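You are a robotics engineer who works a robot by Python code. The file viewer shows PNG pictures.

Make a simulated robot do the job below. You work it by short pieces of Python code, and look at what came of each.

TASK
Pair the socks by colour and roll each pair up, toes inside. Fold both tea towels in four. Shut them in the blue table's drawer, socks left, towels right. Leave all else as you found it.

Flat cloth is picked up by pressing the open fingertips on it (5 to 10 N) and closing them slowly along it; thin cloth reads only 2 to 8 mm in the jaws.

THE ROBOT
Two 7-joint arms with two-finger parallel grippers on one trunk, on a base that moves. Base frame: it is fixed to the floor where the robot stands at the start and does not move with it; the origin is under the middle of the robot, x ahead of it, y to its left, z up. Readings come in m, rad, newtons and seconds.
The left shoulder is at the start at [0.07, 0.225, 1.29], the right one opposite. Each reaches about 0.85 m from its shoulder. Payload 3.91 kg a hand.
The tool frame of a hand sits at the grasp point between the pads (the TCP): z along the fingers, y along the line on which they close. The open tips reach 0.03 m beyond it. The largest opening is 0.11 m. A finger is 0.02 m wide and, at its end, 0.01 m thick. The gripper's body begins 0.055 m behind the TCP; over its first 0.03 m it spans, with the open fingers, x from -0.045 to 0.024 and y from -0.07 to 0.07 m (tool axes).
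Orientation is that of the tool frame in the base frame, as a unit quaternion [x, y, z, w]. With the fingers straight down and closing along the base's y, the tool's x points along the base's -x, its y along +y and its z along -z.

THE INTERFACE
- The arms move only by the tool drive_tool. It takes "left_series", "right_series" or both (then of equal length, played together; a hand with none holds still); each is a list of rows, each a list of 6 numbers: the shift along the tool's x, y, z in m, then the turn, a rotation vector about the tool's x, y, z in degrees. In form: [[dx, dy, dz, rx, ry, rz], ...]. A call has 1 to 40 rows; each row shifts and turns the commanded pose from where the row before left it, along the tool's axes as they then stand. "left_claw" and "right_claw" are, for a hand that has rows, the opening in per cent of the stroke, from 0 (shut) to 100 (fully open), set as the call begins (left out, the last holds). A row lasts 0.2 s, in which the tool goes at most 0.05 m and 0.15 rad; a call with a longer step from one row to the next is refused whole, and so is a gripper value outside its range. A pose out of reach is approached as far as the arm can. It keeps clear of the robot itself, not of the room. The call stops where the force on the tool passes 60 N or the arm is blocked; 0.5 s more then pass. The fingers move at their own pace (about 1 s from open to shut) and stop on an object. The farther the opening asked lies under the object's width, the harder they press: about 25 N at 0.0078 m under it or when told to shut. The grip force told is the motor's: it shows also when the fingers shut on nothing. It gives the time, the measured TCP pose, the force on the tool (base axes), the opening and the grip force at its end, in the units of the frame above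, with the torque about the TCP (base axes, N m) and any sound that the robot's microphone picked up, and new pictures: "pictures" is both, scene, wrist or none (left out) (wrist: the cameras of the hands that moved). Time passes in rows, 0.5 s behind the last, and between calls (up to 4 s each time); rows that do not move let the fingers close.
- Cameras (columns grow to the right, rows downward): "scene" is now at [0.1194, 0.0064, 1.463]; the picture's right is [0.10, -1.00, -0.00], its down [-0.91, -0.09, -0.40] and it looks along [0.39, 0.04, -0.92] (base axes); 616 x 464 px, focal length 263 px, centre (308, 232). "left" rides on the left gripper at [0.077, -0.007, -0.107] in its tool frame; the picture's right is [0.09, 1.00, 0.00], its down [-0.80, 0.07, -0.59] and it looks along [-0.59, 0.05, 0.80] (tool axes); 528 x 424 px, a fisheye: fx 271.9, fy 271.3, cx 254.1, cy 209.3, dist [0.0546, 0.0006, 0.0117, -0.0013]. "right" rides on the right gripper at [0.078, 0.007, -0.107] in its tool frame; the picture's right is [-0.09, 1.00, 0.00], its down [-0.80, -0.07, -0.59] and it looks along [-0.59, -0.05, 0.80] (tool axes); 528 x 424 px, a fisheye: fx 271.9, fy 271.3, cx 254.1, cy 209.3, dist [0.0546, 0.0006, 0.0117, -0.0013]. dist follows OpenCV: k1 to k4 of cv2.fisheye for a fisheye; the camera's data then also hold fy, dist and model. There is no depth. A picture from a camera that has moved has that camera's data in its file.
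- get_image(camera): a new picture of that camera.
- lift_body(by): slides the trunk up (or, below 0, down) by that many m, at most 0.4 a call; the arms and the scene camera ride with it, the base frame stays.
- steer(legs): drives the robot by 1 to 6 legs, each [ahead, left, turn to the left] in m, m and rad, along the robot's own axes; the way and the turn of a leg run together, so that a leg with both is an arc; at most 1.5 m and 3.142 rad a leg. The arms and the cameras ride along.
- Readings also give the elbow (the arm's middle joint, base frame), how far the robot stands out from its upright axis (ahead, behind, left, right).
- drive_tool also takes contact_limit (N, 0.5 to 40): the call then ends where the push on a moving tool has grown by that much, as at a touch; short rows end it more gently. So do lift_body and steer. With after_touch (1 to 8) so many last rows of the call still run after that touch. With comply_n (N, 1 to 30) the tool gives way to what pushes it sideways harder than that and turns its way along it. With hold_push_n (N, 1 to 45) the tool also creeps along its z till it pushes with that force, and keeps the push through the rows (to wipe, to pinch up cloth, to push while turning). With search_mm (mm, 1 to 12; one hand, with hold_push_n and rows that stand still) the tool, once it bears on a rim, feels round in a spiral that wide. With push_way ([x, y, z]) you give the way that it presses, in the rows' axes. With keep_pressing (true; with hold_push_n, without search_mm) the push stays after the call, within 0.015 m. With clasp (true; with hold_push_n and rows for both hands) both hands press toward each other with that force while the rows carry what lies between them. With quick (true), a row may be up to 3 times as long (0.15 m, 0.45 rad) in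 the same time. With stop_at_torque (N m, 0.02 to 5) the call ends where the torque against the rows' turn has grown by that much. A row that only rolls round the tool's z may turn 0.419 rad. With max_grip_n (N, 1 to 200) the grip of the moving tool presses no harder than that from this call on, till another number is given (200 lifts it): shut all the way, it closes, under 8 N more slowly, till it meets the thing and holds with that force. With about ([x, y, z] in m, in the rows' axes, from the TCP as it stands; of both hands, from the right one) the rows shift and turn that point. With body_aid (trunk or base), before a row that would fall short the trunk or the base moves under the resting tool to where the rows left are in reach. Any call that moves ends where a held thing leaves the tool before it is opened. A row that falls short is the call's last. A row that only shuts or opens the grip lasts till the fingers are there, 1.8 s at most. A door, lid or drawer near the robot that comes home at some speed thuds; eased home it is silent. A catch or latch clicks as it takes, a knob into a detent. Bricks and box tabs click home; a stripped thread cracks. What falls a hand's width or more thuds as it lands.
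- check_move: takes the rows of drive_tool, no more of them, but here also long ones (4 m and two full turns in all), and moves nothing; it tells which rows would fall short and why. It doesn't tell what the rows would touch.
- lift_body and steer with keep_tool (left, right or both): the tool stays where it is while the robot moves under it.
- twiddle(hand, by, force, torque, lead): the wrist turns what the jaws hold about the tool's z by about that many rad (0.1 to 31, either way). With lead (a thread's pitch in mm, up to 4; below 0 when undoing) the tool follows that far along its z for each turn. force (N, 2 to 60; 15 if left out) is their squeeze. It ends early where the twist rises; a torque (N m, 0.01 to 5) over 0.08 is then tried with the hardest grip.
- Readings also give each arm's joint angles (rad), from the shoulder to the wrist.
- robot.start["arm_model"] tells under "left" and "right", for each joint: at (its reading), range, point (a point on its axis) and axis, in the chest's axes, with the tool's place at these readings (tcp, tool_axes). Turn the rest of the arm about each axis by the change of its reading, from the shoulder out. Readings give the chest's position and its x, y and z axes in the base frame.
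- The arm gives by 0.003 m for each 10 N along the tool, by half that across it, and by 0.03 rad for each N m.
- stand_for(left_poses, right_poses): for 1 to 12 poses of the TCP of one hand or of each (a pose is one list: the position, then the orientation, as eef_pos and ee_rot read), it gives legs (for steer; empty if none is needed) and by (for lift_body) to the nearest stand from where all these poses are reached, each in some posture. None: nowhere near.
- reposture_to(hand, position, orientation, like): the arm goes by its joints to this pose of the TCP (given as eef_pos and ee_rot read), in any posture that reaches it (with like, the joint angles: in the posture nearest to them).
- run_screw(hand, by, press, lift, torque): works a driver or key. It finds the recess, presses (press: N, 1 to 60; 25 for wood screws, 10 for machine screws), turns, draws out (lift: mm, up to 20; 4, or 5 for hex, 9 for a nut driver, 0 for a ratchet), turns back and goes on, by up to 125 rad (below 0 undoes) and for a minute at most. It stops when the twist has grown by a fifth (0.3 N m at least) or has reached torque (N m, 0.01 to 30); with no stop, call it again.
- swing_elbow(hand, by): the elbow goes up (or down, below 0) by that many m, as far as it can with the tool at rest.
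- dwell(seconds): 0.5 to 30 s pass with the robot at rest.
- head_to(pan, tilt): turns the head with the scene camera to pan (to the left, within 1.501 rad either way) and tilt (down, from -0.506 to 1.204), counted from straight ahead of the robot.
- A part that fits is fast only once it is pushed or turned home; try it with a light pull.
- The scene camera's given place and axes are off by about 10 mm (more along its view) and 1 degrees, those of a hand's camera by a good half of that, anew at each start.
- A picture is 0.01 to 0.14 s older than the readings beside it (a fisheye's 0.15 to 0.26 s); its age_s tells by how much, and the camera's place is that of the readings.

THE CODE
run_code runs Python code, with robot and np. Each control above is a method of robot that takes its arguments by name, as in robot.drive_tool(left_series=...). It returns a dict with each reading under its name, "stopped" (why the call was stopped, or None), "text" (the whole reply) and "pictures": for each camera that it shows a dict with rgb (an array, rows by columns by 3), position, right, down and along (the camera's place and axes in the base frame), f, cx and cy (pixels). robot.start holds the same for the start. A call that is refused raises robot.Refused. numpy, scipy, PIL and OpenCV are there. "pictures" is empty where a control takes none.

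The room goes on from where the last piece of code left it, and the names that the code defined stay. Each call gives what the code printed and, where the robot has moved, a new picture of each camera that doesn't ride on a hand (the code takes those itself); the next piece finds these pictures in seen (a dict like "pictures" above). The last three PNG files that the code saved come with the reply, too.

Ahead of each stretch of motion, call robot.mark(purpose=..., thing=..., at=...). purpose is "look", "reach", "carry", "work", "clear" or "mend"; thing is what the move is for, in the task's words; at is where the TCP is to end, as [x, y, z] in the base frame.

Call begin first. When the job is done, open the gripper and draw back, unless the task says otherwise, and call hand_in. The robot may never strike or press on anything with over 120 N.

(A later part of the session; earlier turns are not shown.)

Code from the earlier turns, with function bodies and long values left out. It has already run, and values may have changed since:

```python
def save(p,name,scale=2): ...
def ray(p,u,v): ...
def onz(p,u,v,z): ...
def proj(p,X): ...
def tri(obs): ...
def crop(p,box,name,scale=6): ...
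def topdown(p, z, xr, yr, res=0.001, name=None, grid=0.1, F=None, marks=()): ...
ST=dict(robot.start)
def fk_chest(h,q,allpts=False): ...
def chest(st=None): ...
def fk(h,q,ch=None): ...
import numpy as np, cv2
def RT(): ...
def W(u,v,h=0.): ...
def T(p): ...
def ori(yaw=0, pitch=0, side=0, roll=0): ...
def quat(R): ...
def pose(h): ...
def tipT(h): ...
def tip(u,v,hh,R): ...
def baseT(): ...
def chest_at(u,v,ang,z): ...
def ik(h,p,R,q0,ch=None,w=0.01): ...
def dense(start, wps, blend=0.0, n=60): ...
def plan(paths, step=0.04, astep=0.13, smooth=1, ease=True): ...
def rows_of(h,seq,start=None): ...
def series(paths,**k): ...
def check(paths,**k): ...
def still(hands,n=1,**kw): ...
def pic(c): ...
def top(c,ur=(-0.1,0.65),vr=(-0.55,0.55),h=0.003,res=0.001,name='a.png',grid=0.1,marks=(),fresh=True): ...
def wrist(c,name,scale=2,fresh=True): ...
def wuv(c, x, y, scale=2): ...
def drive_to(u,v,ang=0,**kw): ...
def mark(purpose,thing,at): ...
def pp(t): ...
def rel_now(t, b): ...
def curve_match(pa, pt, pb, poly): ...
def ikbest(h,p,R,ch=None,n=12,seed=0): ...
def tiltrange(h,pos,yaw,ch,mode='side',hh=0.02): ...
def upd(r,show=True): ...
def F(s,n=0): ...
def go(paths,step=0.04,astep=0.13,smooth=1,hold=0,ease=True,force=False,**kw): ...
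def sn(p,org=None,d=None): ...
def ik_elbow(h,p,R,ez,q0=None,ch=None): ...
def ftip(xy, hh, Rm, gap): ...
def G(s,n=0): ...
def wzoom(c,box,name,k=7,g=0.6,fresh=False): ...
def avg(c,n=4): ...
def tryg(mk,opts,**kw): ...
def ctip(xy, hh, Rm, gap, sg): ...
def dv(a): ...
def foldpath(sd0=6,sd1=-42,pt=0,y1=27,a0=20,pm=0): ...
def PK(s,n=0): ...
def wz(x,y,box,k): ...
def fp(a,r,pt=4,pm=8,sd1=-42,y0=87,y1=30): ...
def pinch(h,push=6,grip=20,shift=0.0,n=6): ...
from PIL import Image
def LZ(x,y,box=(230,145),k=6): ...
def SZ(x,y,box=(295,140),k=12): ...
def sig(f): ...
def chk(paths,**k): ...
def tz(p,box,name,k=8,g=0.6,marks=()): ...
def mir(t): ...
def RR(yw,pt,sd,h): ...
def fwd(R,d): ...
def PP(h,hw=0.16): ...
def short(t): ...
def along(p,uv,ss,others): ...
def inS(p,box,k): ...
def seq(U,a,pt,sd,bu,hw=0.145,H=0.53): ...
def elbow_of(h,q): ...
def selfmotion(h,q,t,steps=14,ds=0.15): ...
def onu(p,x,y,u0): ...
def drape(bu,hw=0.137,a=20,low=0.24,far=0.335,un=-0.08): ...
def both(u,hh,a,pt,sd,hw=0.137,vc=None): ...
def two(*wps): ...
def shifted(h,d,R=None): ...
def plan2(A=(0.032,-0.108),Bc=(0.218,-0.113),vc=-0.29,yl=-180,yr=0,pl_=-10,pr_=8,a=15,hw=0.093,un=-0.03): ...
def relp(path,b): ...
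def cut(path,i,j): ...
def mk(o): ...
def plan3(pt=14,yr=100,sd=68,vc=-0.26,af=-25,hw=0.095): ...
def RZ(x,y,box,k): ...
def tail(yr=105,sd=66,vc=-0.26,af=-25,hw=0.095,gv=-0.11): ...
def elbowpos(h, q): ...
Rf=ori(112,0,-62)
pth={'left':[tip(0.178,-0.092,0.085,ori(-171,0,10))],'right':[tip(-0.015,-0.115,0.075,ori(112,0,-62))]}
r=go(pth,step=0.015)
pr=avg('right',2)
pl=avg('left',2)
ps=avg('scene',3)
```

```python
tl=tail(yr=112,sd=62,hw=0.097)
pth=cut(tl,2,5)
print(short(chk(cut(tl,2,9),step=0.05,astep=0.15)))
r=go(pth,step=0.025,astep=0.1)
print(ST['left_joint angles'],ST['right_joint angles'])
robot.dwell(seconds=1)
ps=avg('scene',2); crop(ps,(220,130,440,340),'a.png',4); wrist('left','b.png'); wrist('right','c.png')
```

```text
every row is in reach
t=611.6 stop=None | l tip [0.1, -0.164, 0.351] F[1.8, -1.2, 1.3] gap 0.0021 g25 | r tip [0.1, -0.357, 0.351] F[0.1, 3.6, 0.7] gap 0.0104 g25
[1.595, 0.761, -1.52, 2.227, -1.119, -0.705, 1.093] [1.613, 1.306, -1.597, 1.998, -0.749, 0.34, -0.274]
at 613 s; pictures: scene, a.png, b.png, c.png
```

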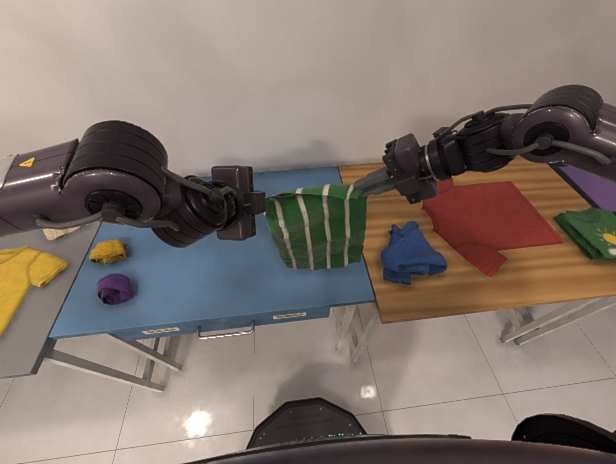

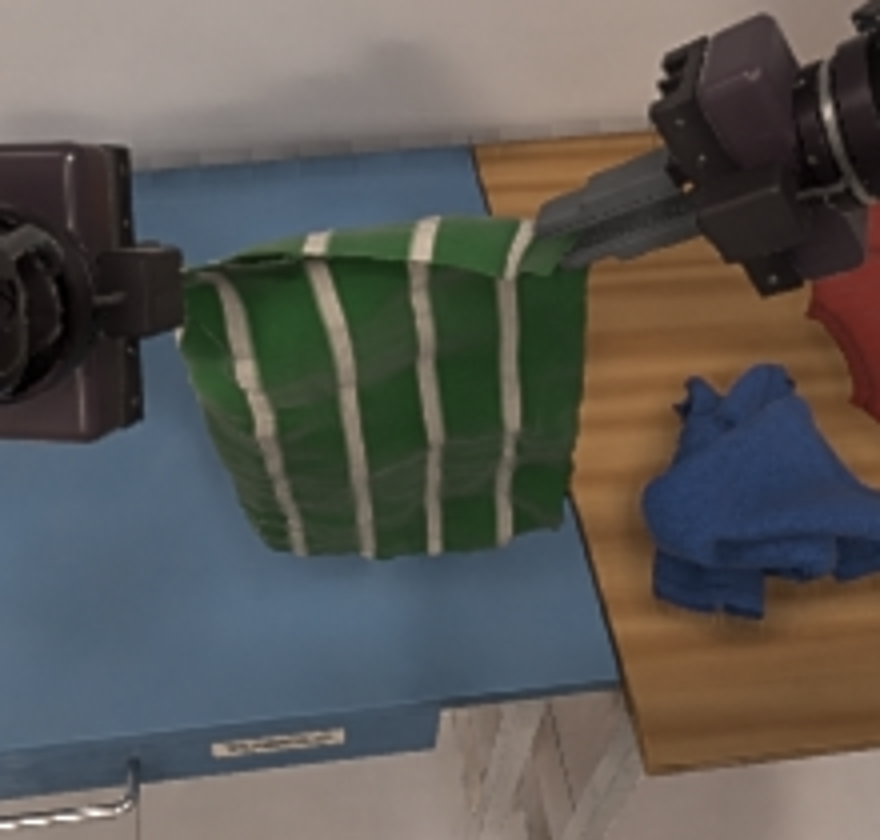

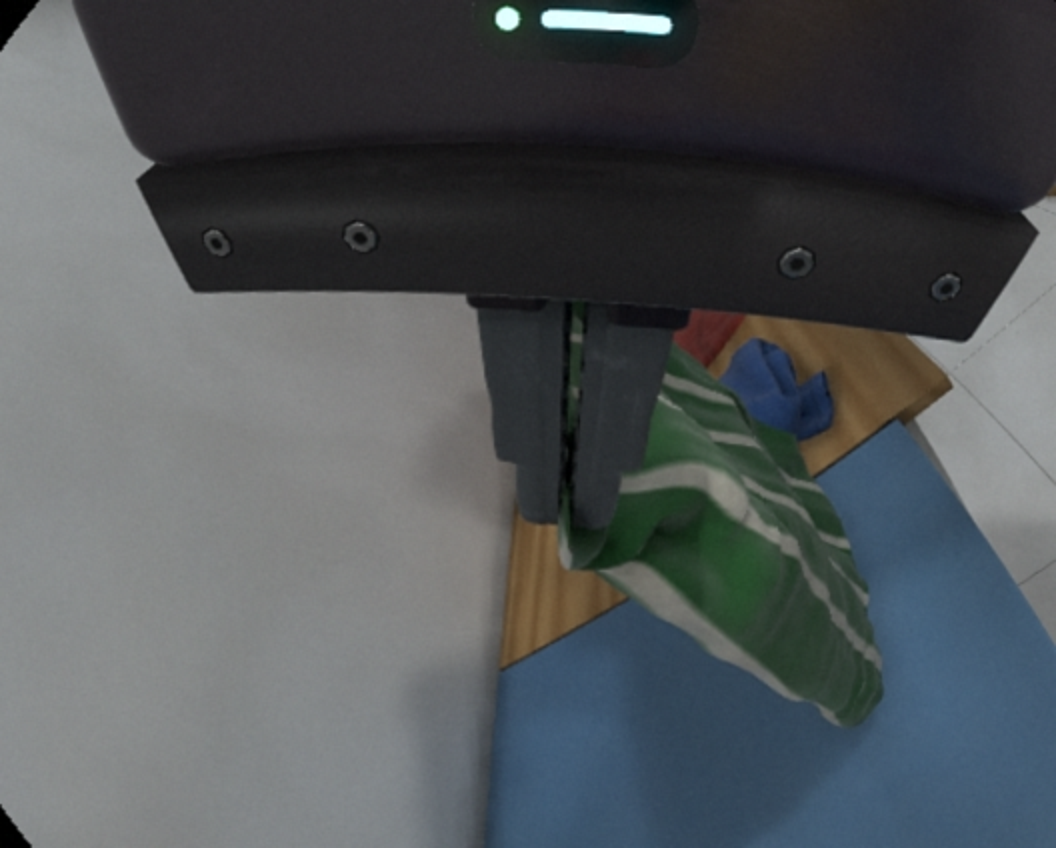

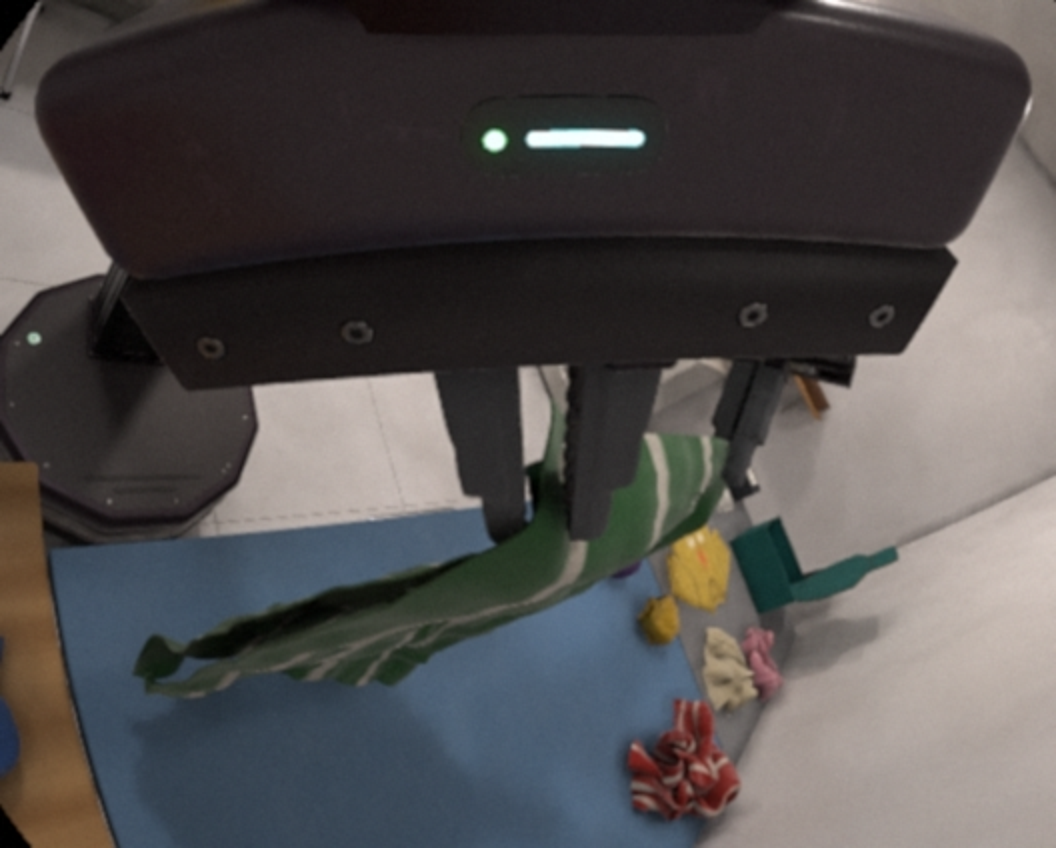

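```python
def b2(u,hh,pt,sd,vc=-0.255,hw=0.097,af=-25,du=0.0,sr=48):
    return {'left':tip(u,vc+hw,hh,ori(-105,pt,sd)),'right':tip(u+du,vc-hw,hh,ori(180+af,0,-sr))}
def mk(u0): return two(b2(u0+0.01,0.345,8,45),b2(u0,0.325,8,42),b2(u0+0.07,0.25,8,48),b2(u0+0.15,0.19,6,52),b2(u0+0.23,0.16,5,55))
r,o=tryg(mk,[0.0,0.02,0.04,0.06],step=0.02)
ps=avg('scene',3); crop(ps,(220,170,440,340),'a.png',4); wrist('left','b.png'); wrist('right','c.png')
```

```text
option 0.0
t=617.9 stop=None | l tip [0.23, -0.157, 0.16] F[0.5, -0.1, 2.8] gap 0.0021 g25 | r tip [0.23, -0.352, 0.159] F[1.2, 3.9, 2.3] gap 0.0104 g25
at 618 s; pictures: scene, a.png, b.png, c.png
```

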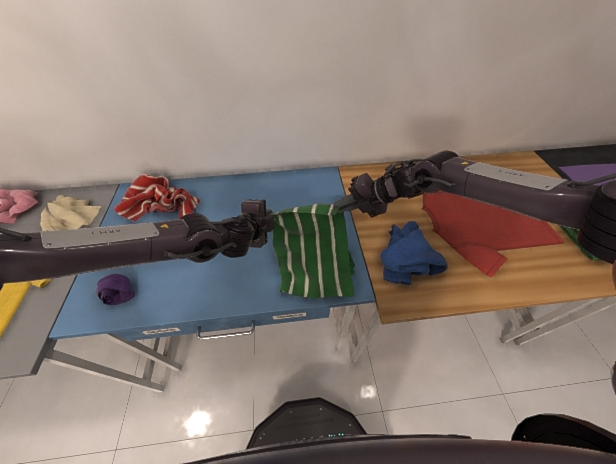

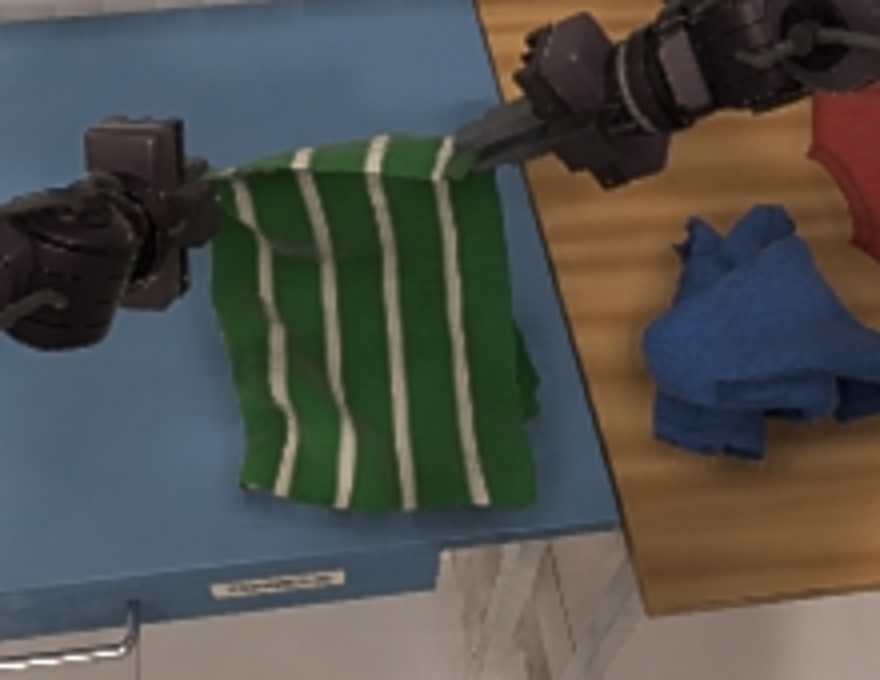

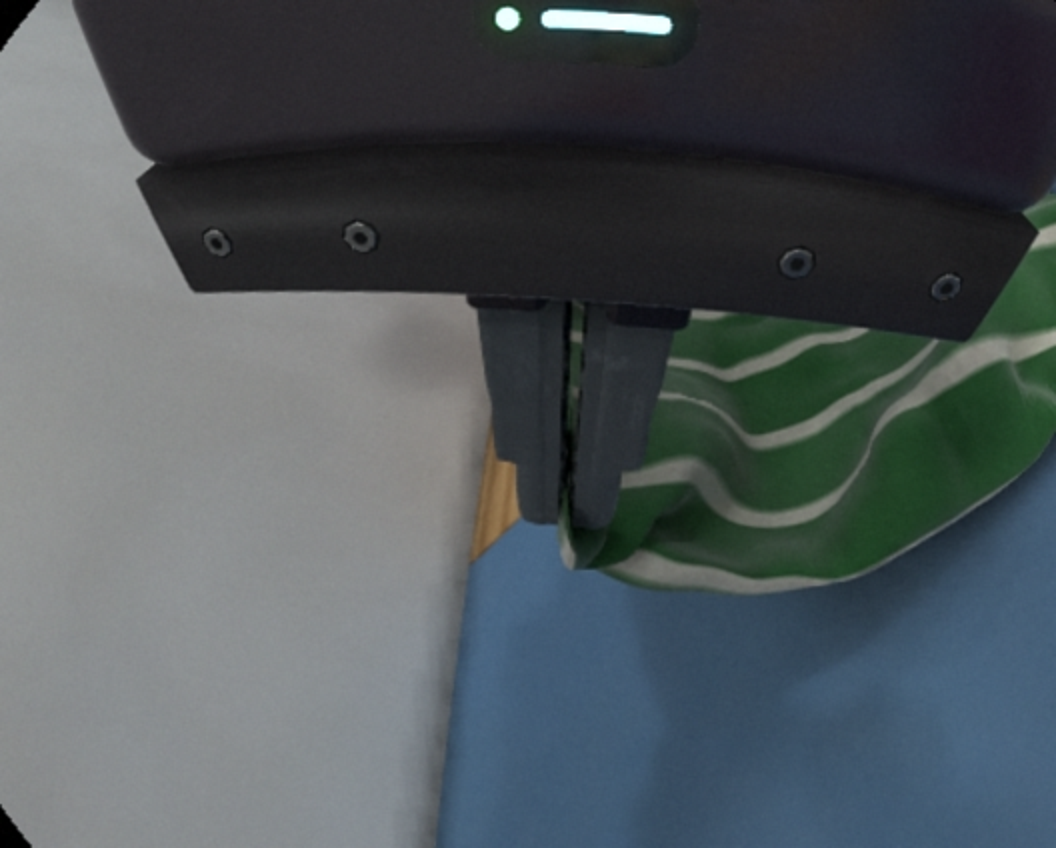

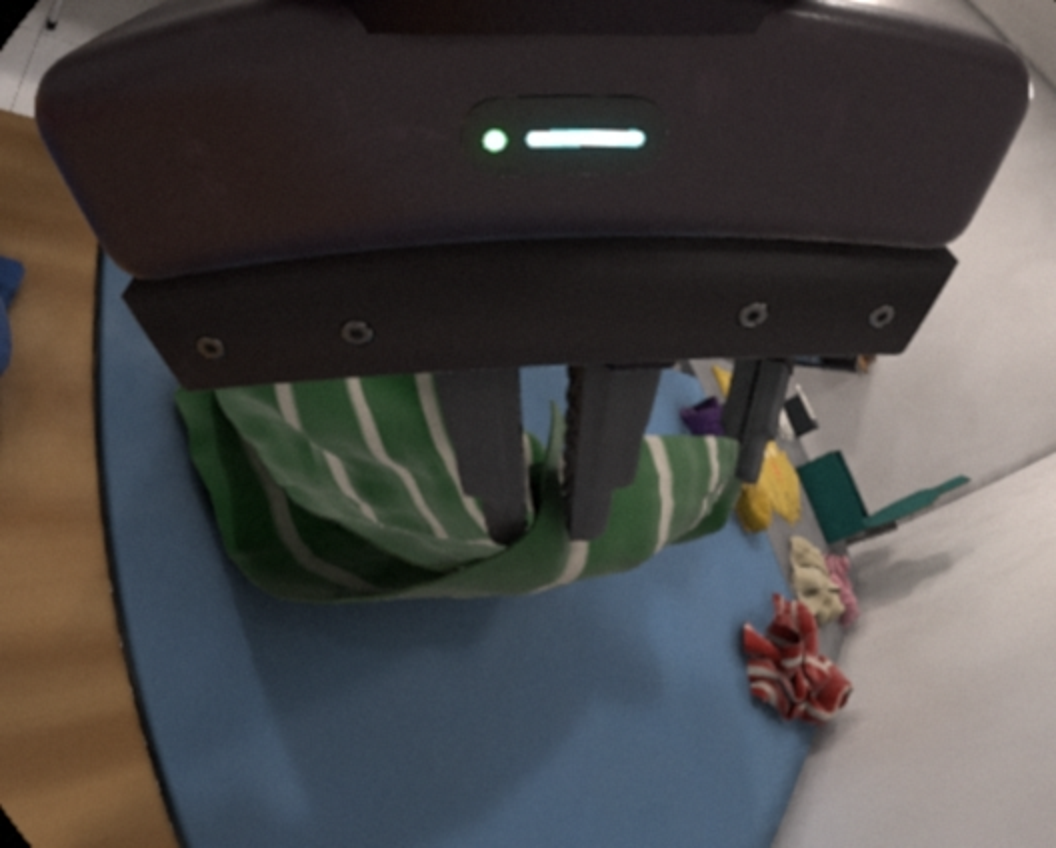

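```python
ps=avg('scene',8)
im=Image.fromarray(ps['rgb'].astype(np.uint8)).crop((268,235,368,310)).resize((1100,825),Image.BICUBIC)
a=np.array(im).astype(float); a=255*np.clip(a/170,0,1)**0.75; Image.fromarray(a.astype(np.uint8)).save('a.png')
pr=avg('right',6); tz(pr,(70,180,280,310),'c.png',5,0.45)
top('scene',ur=(-0.05,0.3),vr=(-0.48,-0.08),h=0.014,res=0.0004,name='b.png',grid=0.05)
```

```text
at 618 s; pictures: a.png, c.png, b.png
```

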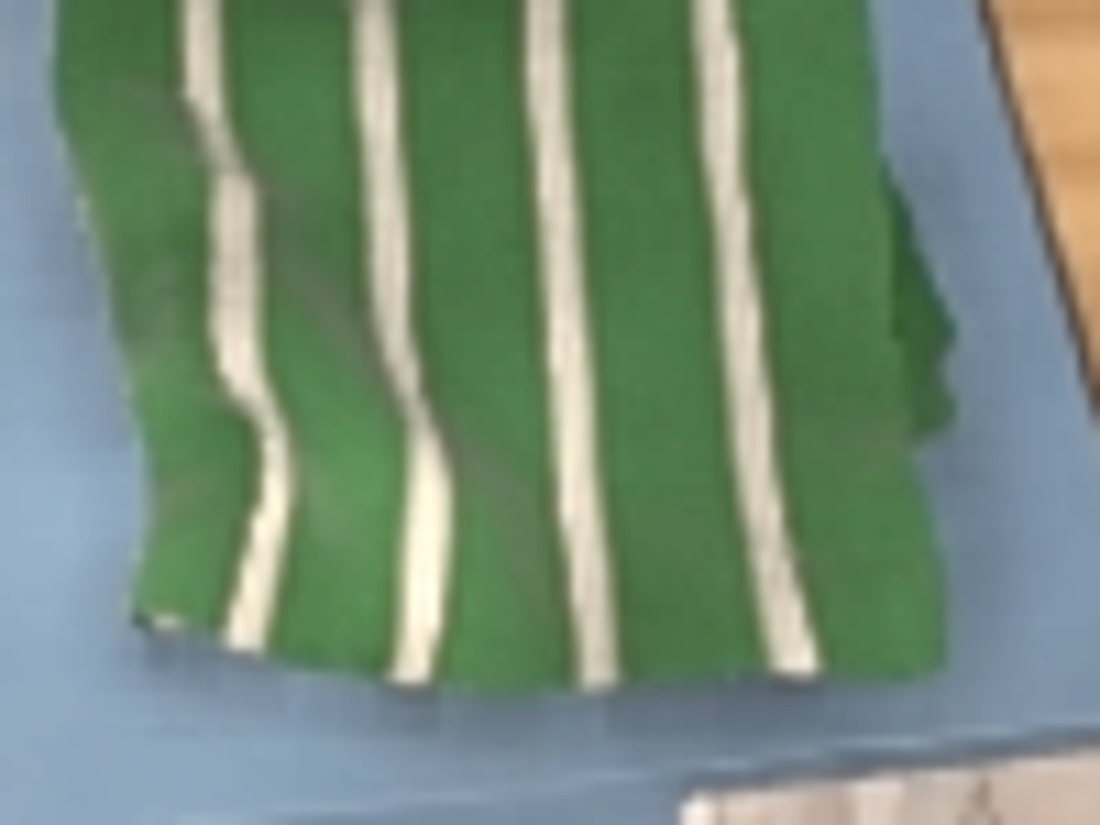

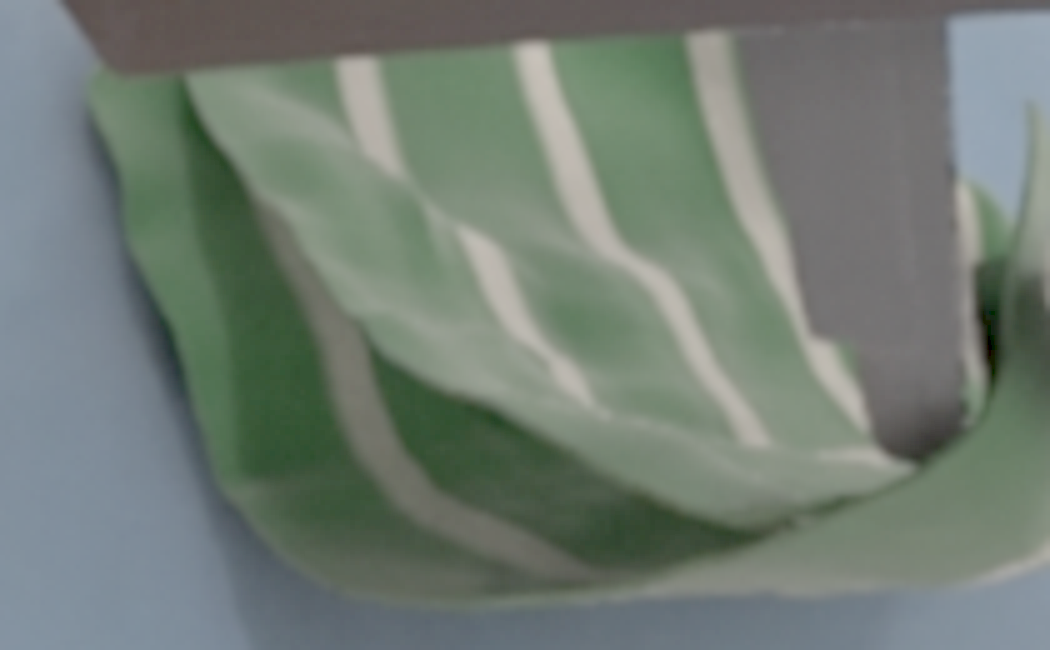

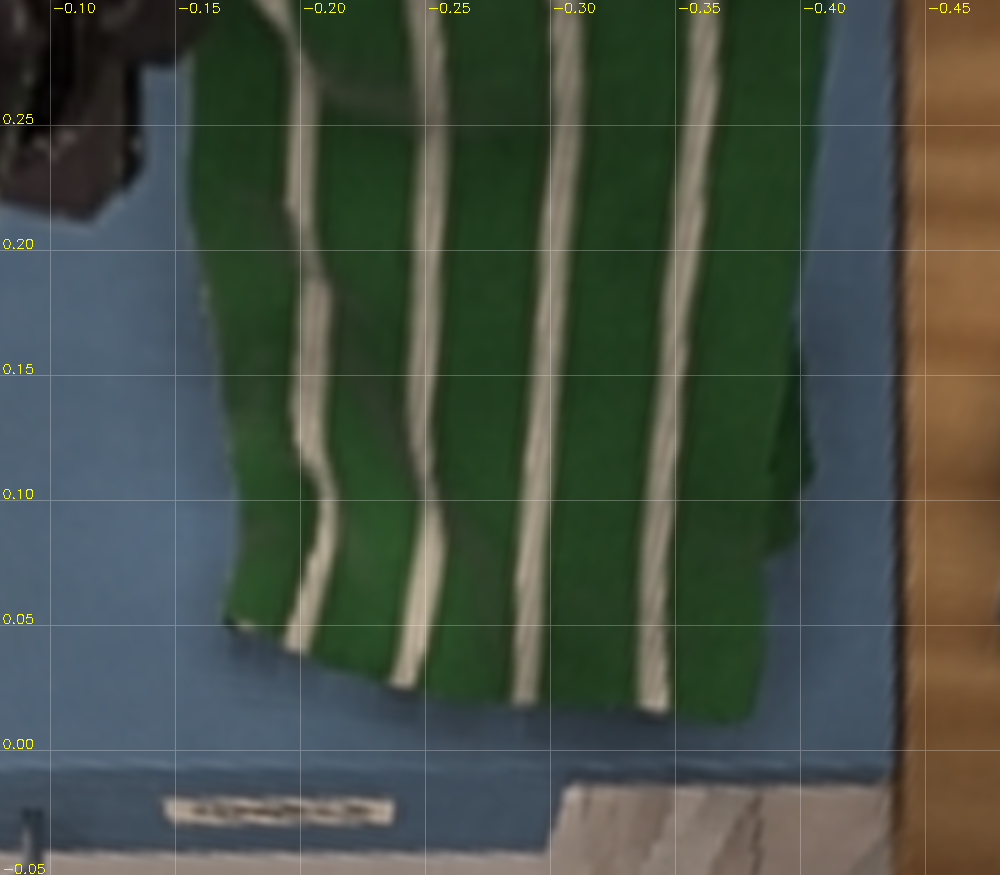

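```python
def onv(p,x,y,v0):
    o=np.array(p['position']); rr=ray(p,x,y); d=np.array(rr[1]) if isinstance(rr,tuple) else np.array(rr)
    a=np.array(T(o)); b=np.array(T(o+d))-a; s=(v0-a[1])/b[1]; return a+s*b
print('cam',T(pr['position']))
for nm,pts in [('under',[(985,400),(900,480),(780,535),(640,590),(500,603),(400,603),(300,570),(235,500),(185,370),(130,240),(92,85)]),('upper',[(760,535),(620,470),(490,400),(370,340),(260,195),(188,80)])]:
    for v0 in (-0.375,-0.385,-0.395):
        X=np.array([onv(pr,*LZ(*q,(70,180),5),v0) for q in pts]); print(nm,v0,round(np.linalg.norm(np.diff(X,axis=0),axis=1).sum(),3),np.round(X[:,[0,2]],3).tolist())
```

```text
cam [ 0.2568 -0.4813  0.2467]
under -0.375 0.318 [[0.24, 0.168], [0.243, 0.155], [0.243, 0.135], [0.243, 0.108], [0.237, 0.075], [0.23, 0.046], [0.216, 0.012], [0.197, -0.01], [0.165, -0.023], [0.127, -0.043], [0.079, -0.057]]
under -0.385 0.288 [[0.241, 0.176], [0.245, 0.163], [0.245, 0.146], [0.244, 0.121], [0.239, 0.091], [0.232, 0.065], [0.22, 0.034], [0.202, 0.014], [0.174, 0.003], [0.139, -0.016], [0.096, -0.028]]
under -0.395 0.258 [[0.243, 0.183], [0.246, 0.172], [0.246, 0.156], [0.245, 0.134], [0.24, 0.107], [0.235, 0.084], [0.224, 0.056], [0.208, 0.038], [0.182, 0.028], [0.151, 0.011], [0.112, 0.0]]
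upper -0.375 0.186 [[0.243, 0.132], [0.228, 0.111], [0.21, 0.087], [0.19, 0.058], [0.15, 0.029], [0.112, 0.004]]
upper -0.385 0.169 [[0.244, 0.143], [0.231, 0.124], [0.214, 0.102], [0.196, 0.076], [0.16, 0.049], [0.125, 0.026]]
upper -0.395 0.151 [[0.245, 0.154], [0.233, 0.137], [0.219, 0.117], [0.202, 0.093], [0.17, 0.07], [0.139, 0.049]]
at 618 s; pictures: none, as the robot has not moved
```

```python
for U,hh,af,sr,sl in [(0.34,0.05,-25,48,50),(0.34,0.06,-45,58,60),(0.33,0.06,-55,62,62),(0.33,0.07,-55,65,65),(0.32,0.07,-45,60,62)]:
    pth=two(b2(0.27,0.11,4,55,af=(af-25)/2,sr=52),b2(U,hh,2,sl,af=af,sr=sr))
    print(U,hh,af,sr,sl,short(chk(pth,step=0.02))[:300])
b=(-0.345,-0.2,0)
pth=relp(two(b2(0.32,0.11,4,55),b2(0.34,0.05,2,50),b2(0.30,0.12,4,52),b2(0.21,0.165,4,52),b2(0.11,0.125,2,50),b2(0.06,0.03,0,48)),b); print(short(chk(pth,step=0.03)))
```

```text
0.34 0.05 -25 48 50 right hand would fall short: row 6, 7, 8, 9 (row 6: the arm is stretched; short by 0.004 m and 0.0 rad; the last pose is in reach with the trunk moved by -0.15 m; with body_aid the robot looks for a place from which the rows are in reach)
0.34 0.06 -45 58 60 right hand would fall short: row 9 (row 9: the arm is stretched; short by 0.004 m and 0.0 rad; the last pose is in reach with the trunk moved by -0.15 m; with body_aid the robot looks for a place from which the rows are in reach)
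0.33 0.06 -55 62 62 every row is in reach
0.33 0.07 -55 65 65 every row is in reach
0.32 0.07 -45 60 62 every row is in reach
every row is in reach
at 618 s; pictures: scene
```

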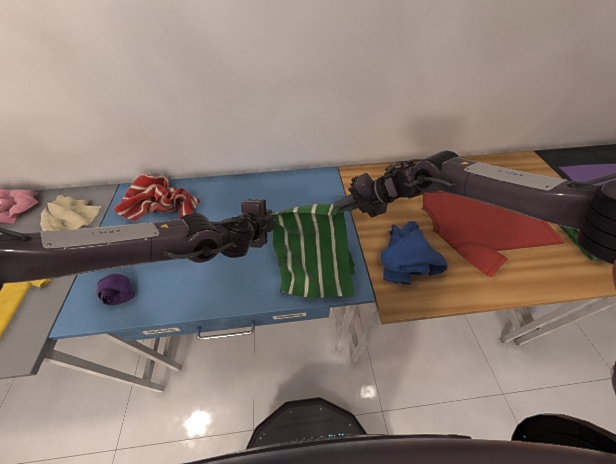

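```python
def mk(o):
    U,hh,af,sr,sl=o
    return two(b2(0.28,0.115,4,57,af=(af-25)/2,sr=53),b2(U,hh,2,sl,af=af,sr=sr))
r,o=tryg(mk,[(0.335,0.06,-48,60,60),(0.33,0.06,-50,60,62),(0.33,0.06,-55,62,62)],step=0.018)
top('scene',ur=(-0.05,0.38),vr=(-0.48,-0.08),h=0.014,res=0.0005,name='a.png',grid=0.05); wrist('left','b.png'); wrist('right','c.png')
```

```text
option (0.335, 0.06, -48, 60, 60)
t=620.7 stop=None | l tip [0.336, -0.158, 0.06] F[0.9, -0.5, 1.5] gap 0.0021 g25 | r tip [0.338, -0.352, 0.058] F[-0.7, 4.6, 1.4] gap 0.0107 g25
at 621 s; pictures: scene, a.png, b.png, c.png
```

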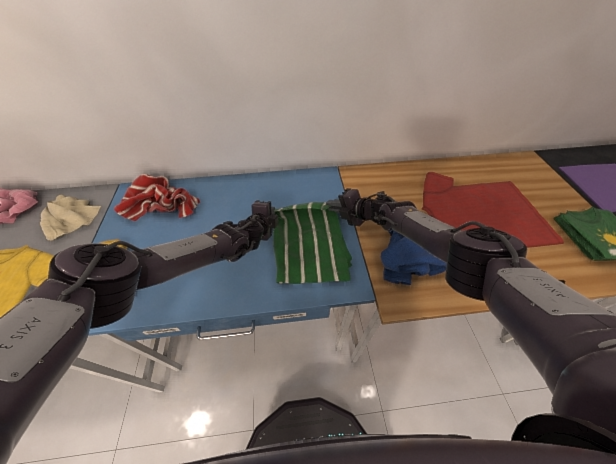

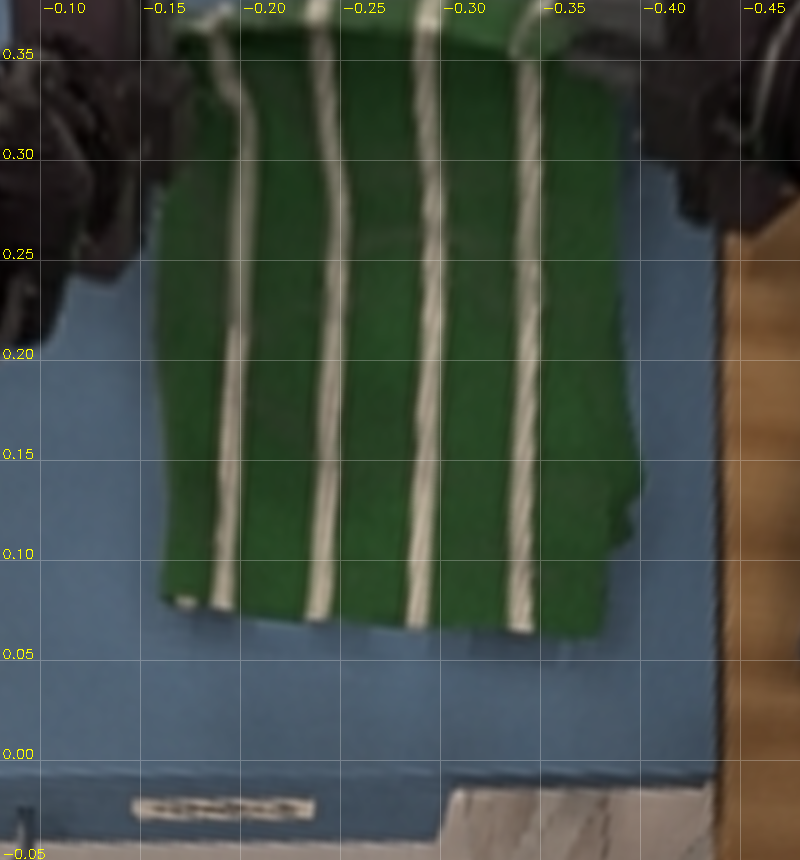

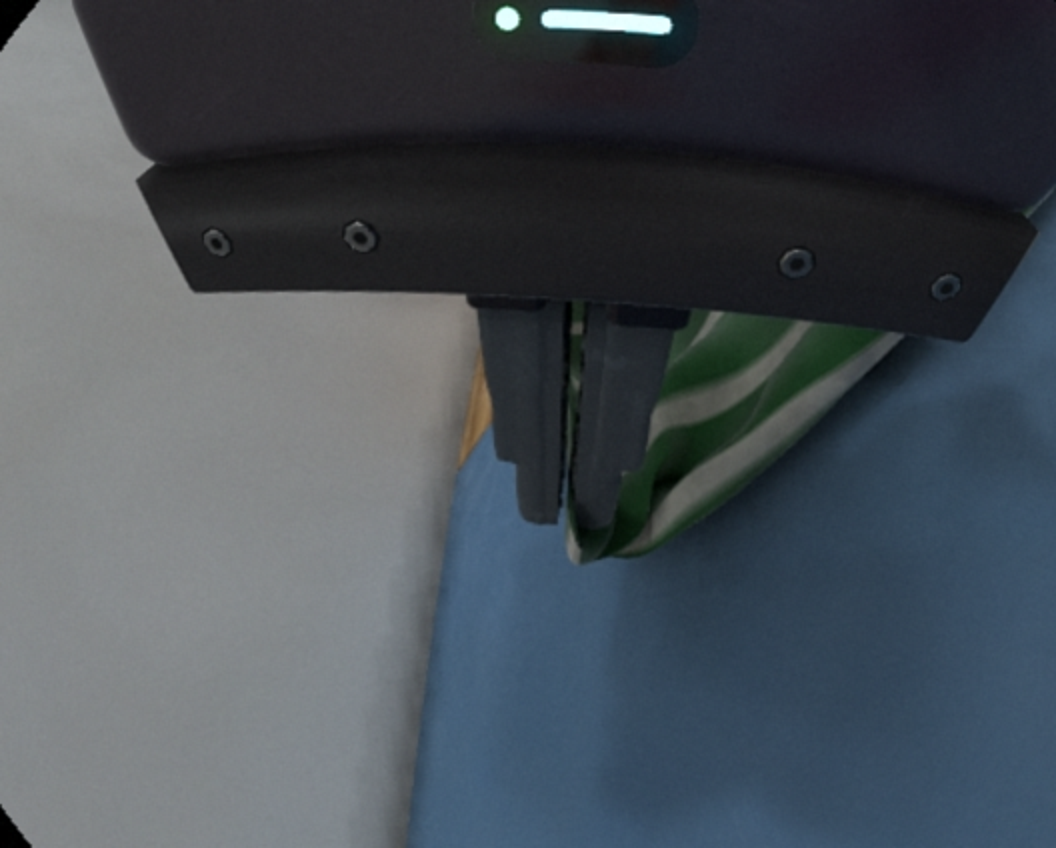

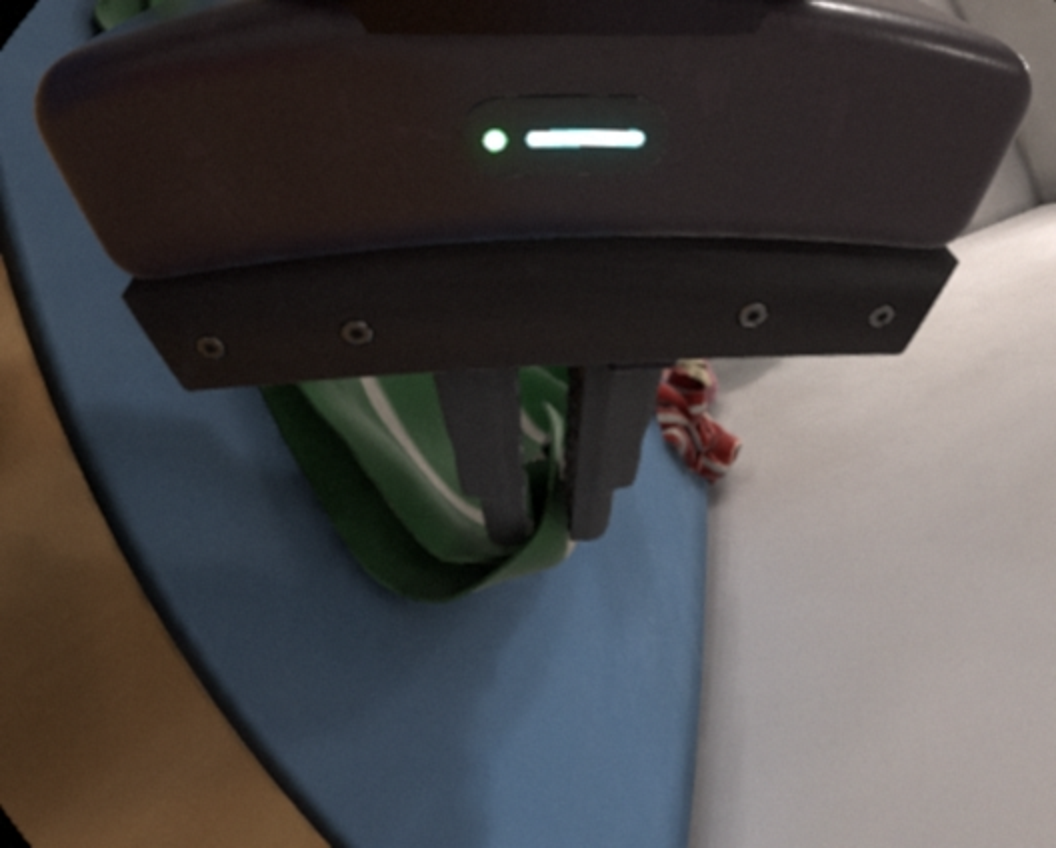

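```python
mark('work','green tea towel',W(0.095,-0.364,0.03))
def mk(af): return two(b2(0.31,0.115,4,56,af=-42,sr=55,vc=-0.257),b2(0.24,0.15,4,52,af=af,sr=50,vc=-0.26),b2(0.165,0.13,2,50,af=af,vc=-0.264),b2(0.125,0.085,0,48,af=af,vc=-0.265))
r,o=tryg(mk,[-32,-25,-40],step=0.016)
top('scene',ur=(-0.05,0.38),vr=(-0.48,-0.08),h=0.014,res=0.0005,name='a.png',grid=0.05); wrist('left','b.png'); wrist('right','c.png')
```

```text
option -32
t=625.6 stop=None | l tip [0.125, -0.169, 0.085] F[0.1, 0.7, 1.6] gap 0.0021 g25 | r tip [0.124, -0.362, 0.088] F[0.9, 3.0, 2.5] gap 0.0029 g25
at 626 s; pictures: scene, a.png, b.png, c.png
```

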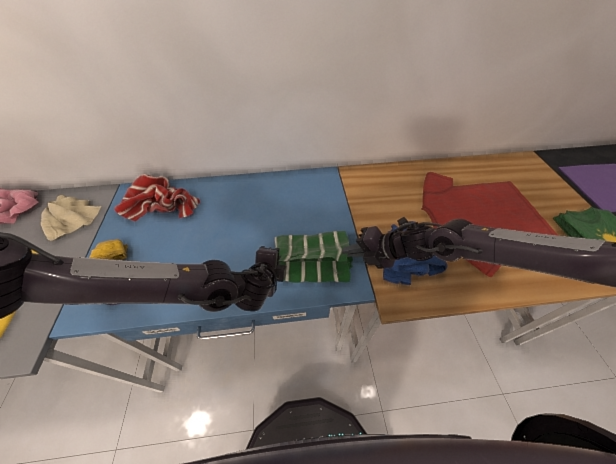

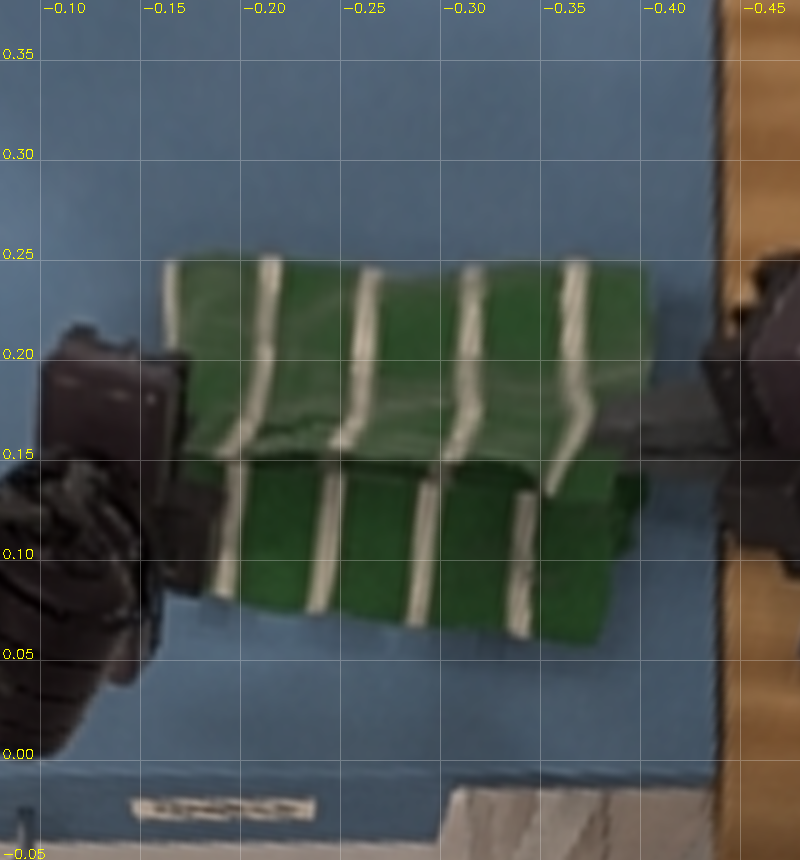

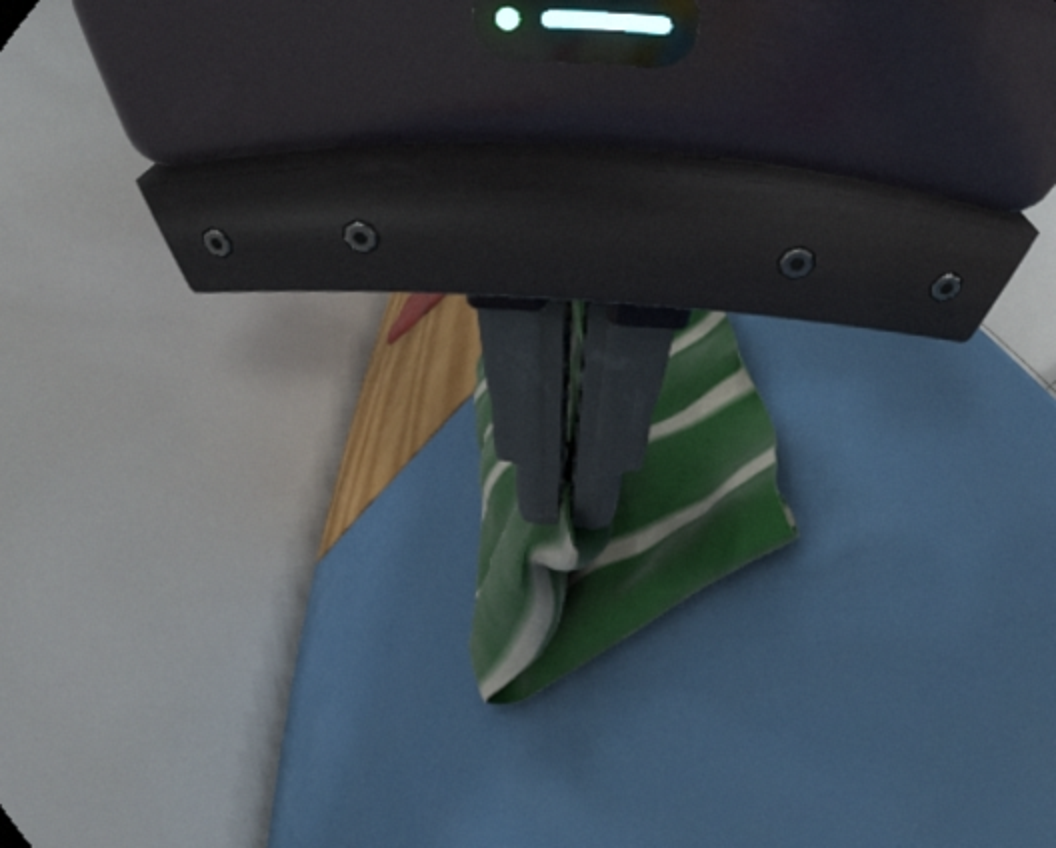

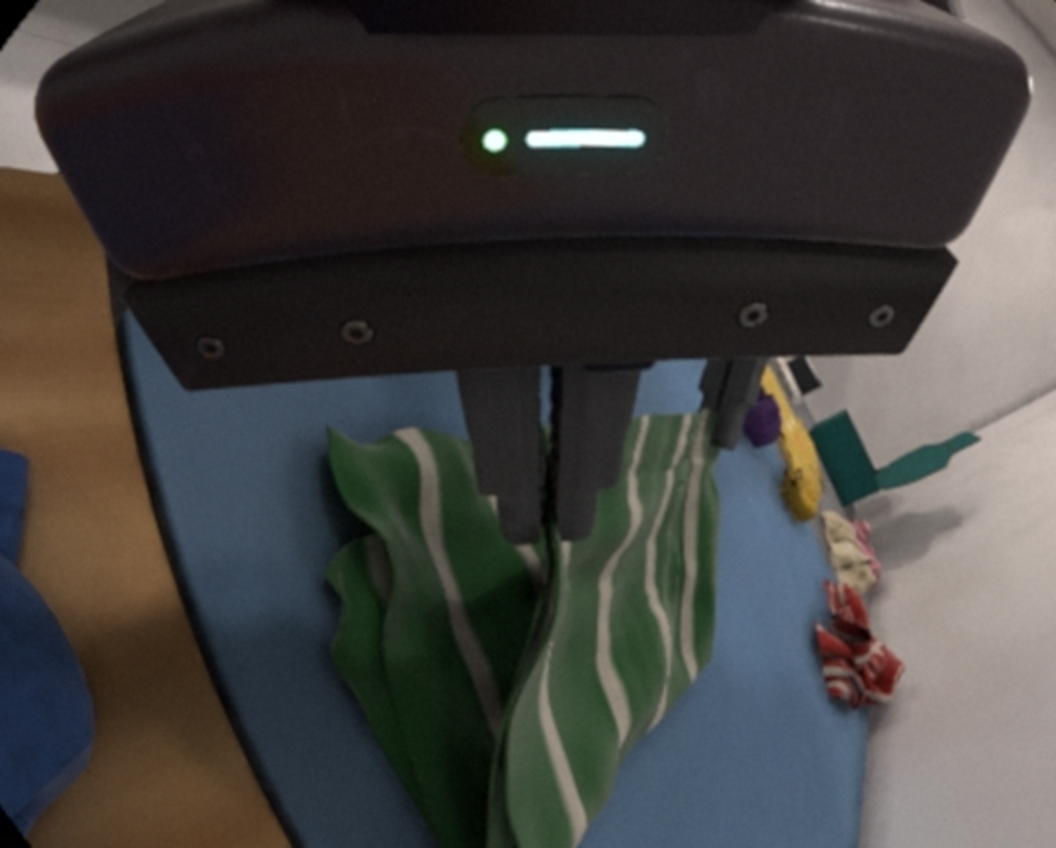

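```python
pr=avg('right',8); tz(pr,(145,195,305,424),'c.png',5,0.45)
top('right',ur=(0.0,0.25),vr=(-0.44,-0.24),h=0.014,res=0.00025,name='b.png',grid=0.02)
top('left',ur=(0.03,0.28),vr=(-0.3,-0.1),h=0.014,res=0.00025,name='a.png',grid=0.02)
```

```text
at 626 s; pictures: c.png, b.png, a.png
```

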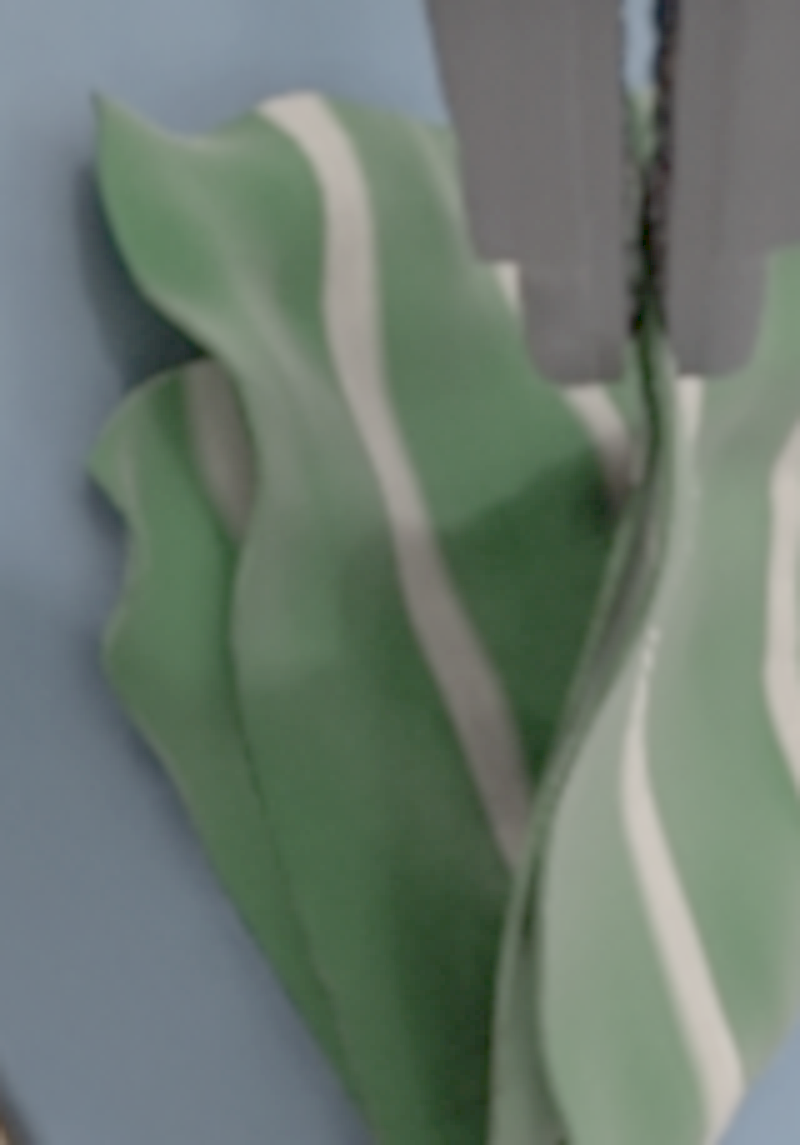

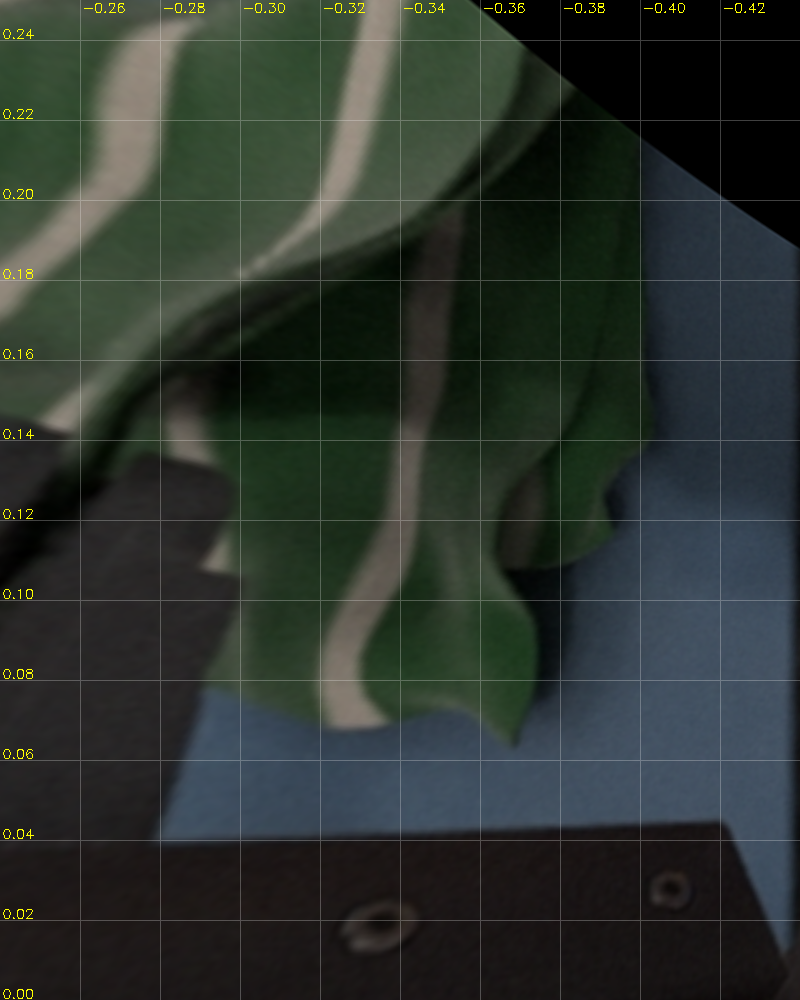

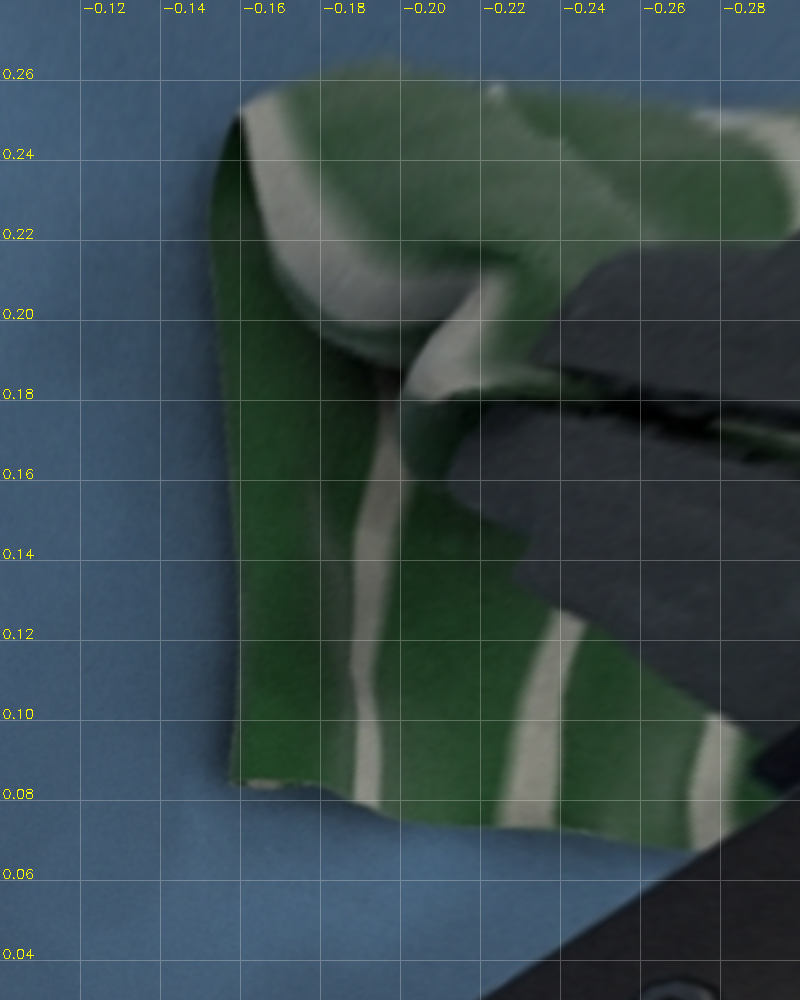

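```python
pth=two(b2(0.112,0.055,0,48,af=-32,vc=-0.261,hw=0.095,du=-0.003),b2(0.104,0.036,0,48,af=-32,vc=-0.259,hw=0.095,du=-0.008))
r=go(pth,step=0.012)
top('scene',ur=(-0.05,0.38),vr=(-0.48,-0.08),h=0.02,res=0.0005,name='a.png',grid=0.05); wrist('left','b.png'); wrist('right','c.png')
```

```text
t=627.9 stop=None | l tip [0.104, -0.163, 0.036] F[-0.0, 1.3, 2.4] gap 0.0021 g25 | r tip [0.095, -0.354, 0.037] F[1.3, 3.1, 1.8] gap 0.0029 g25
at 628 s; pictures: scene, a.png, b.png, c.png
```

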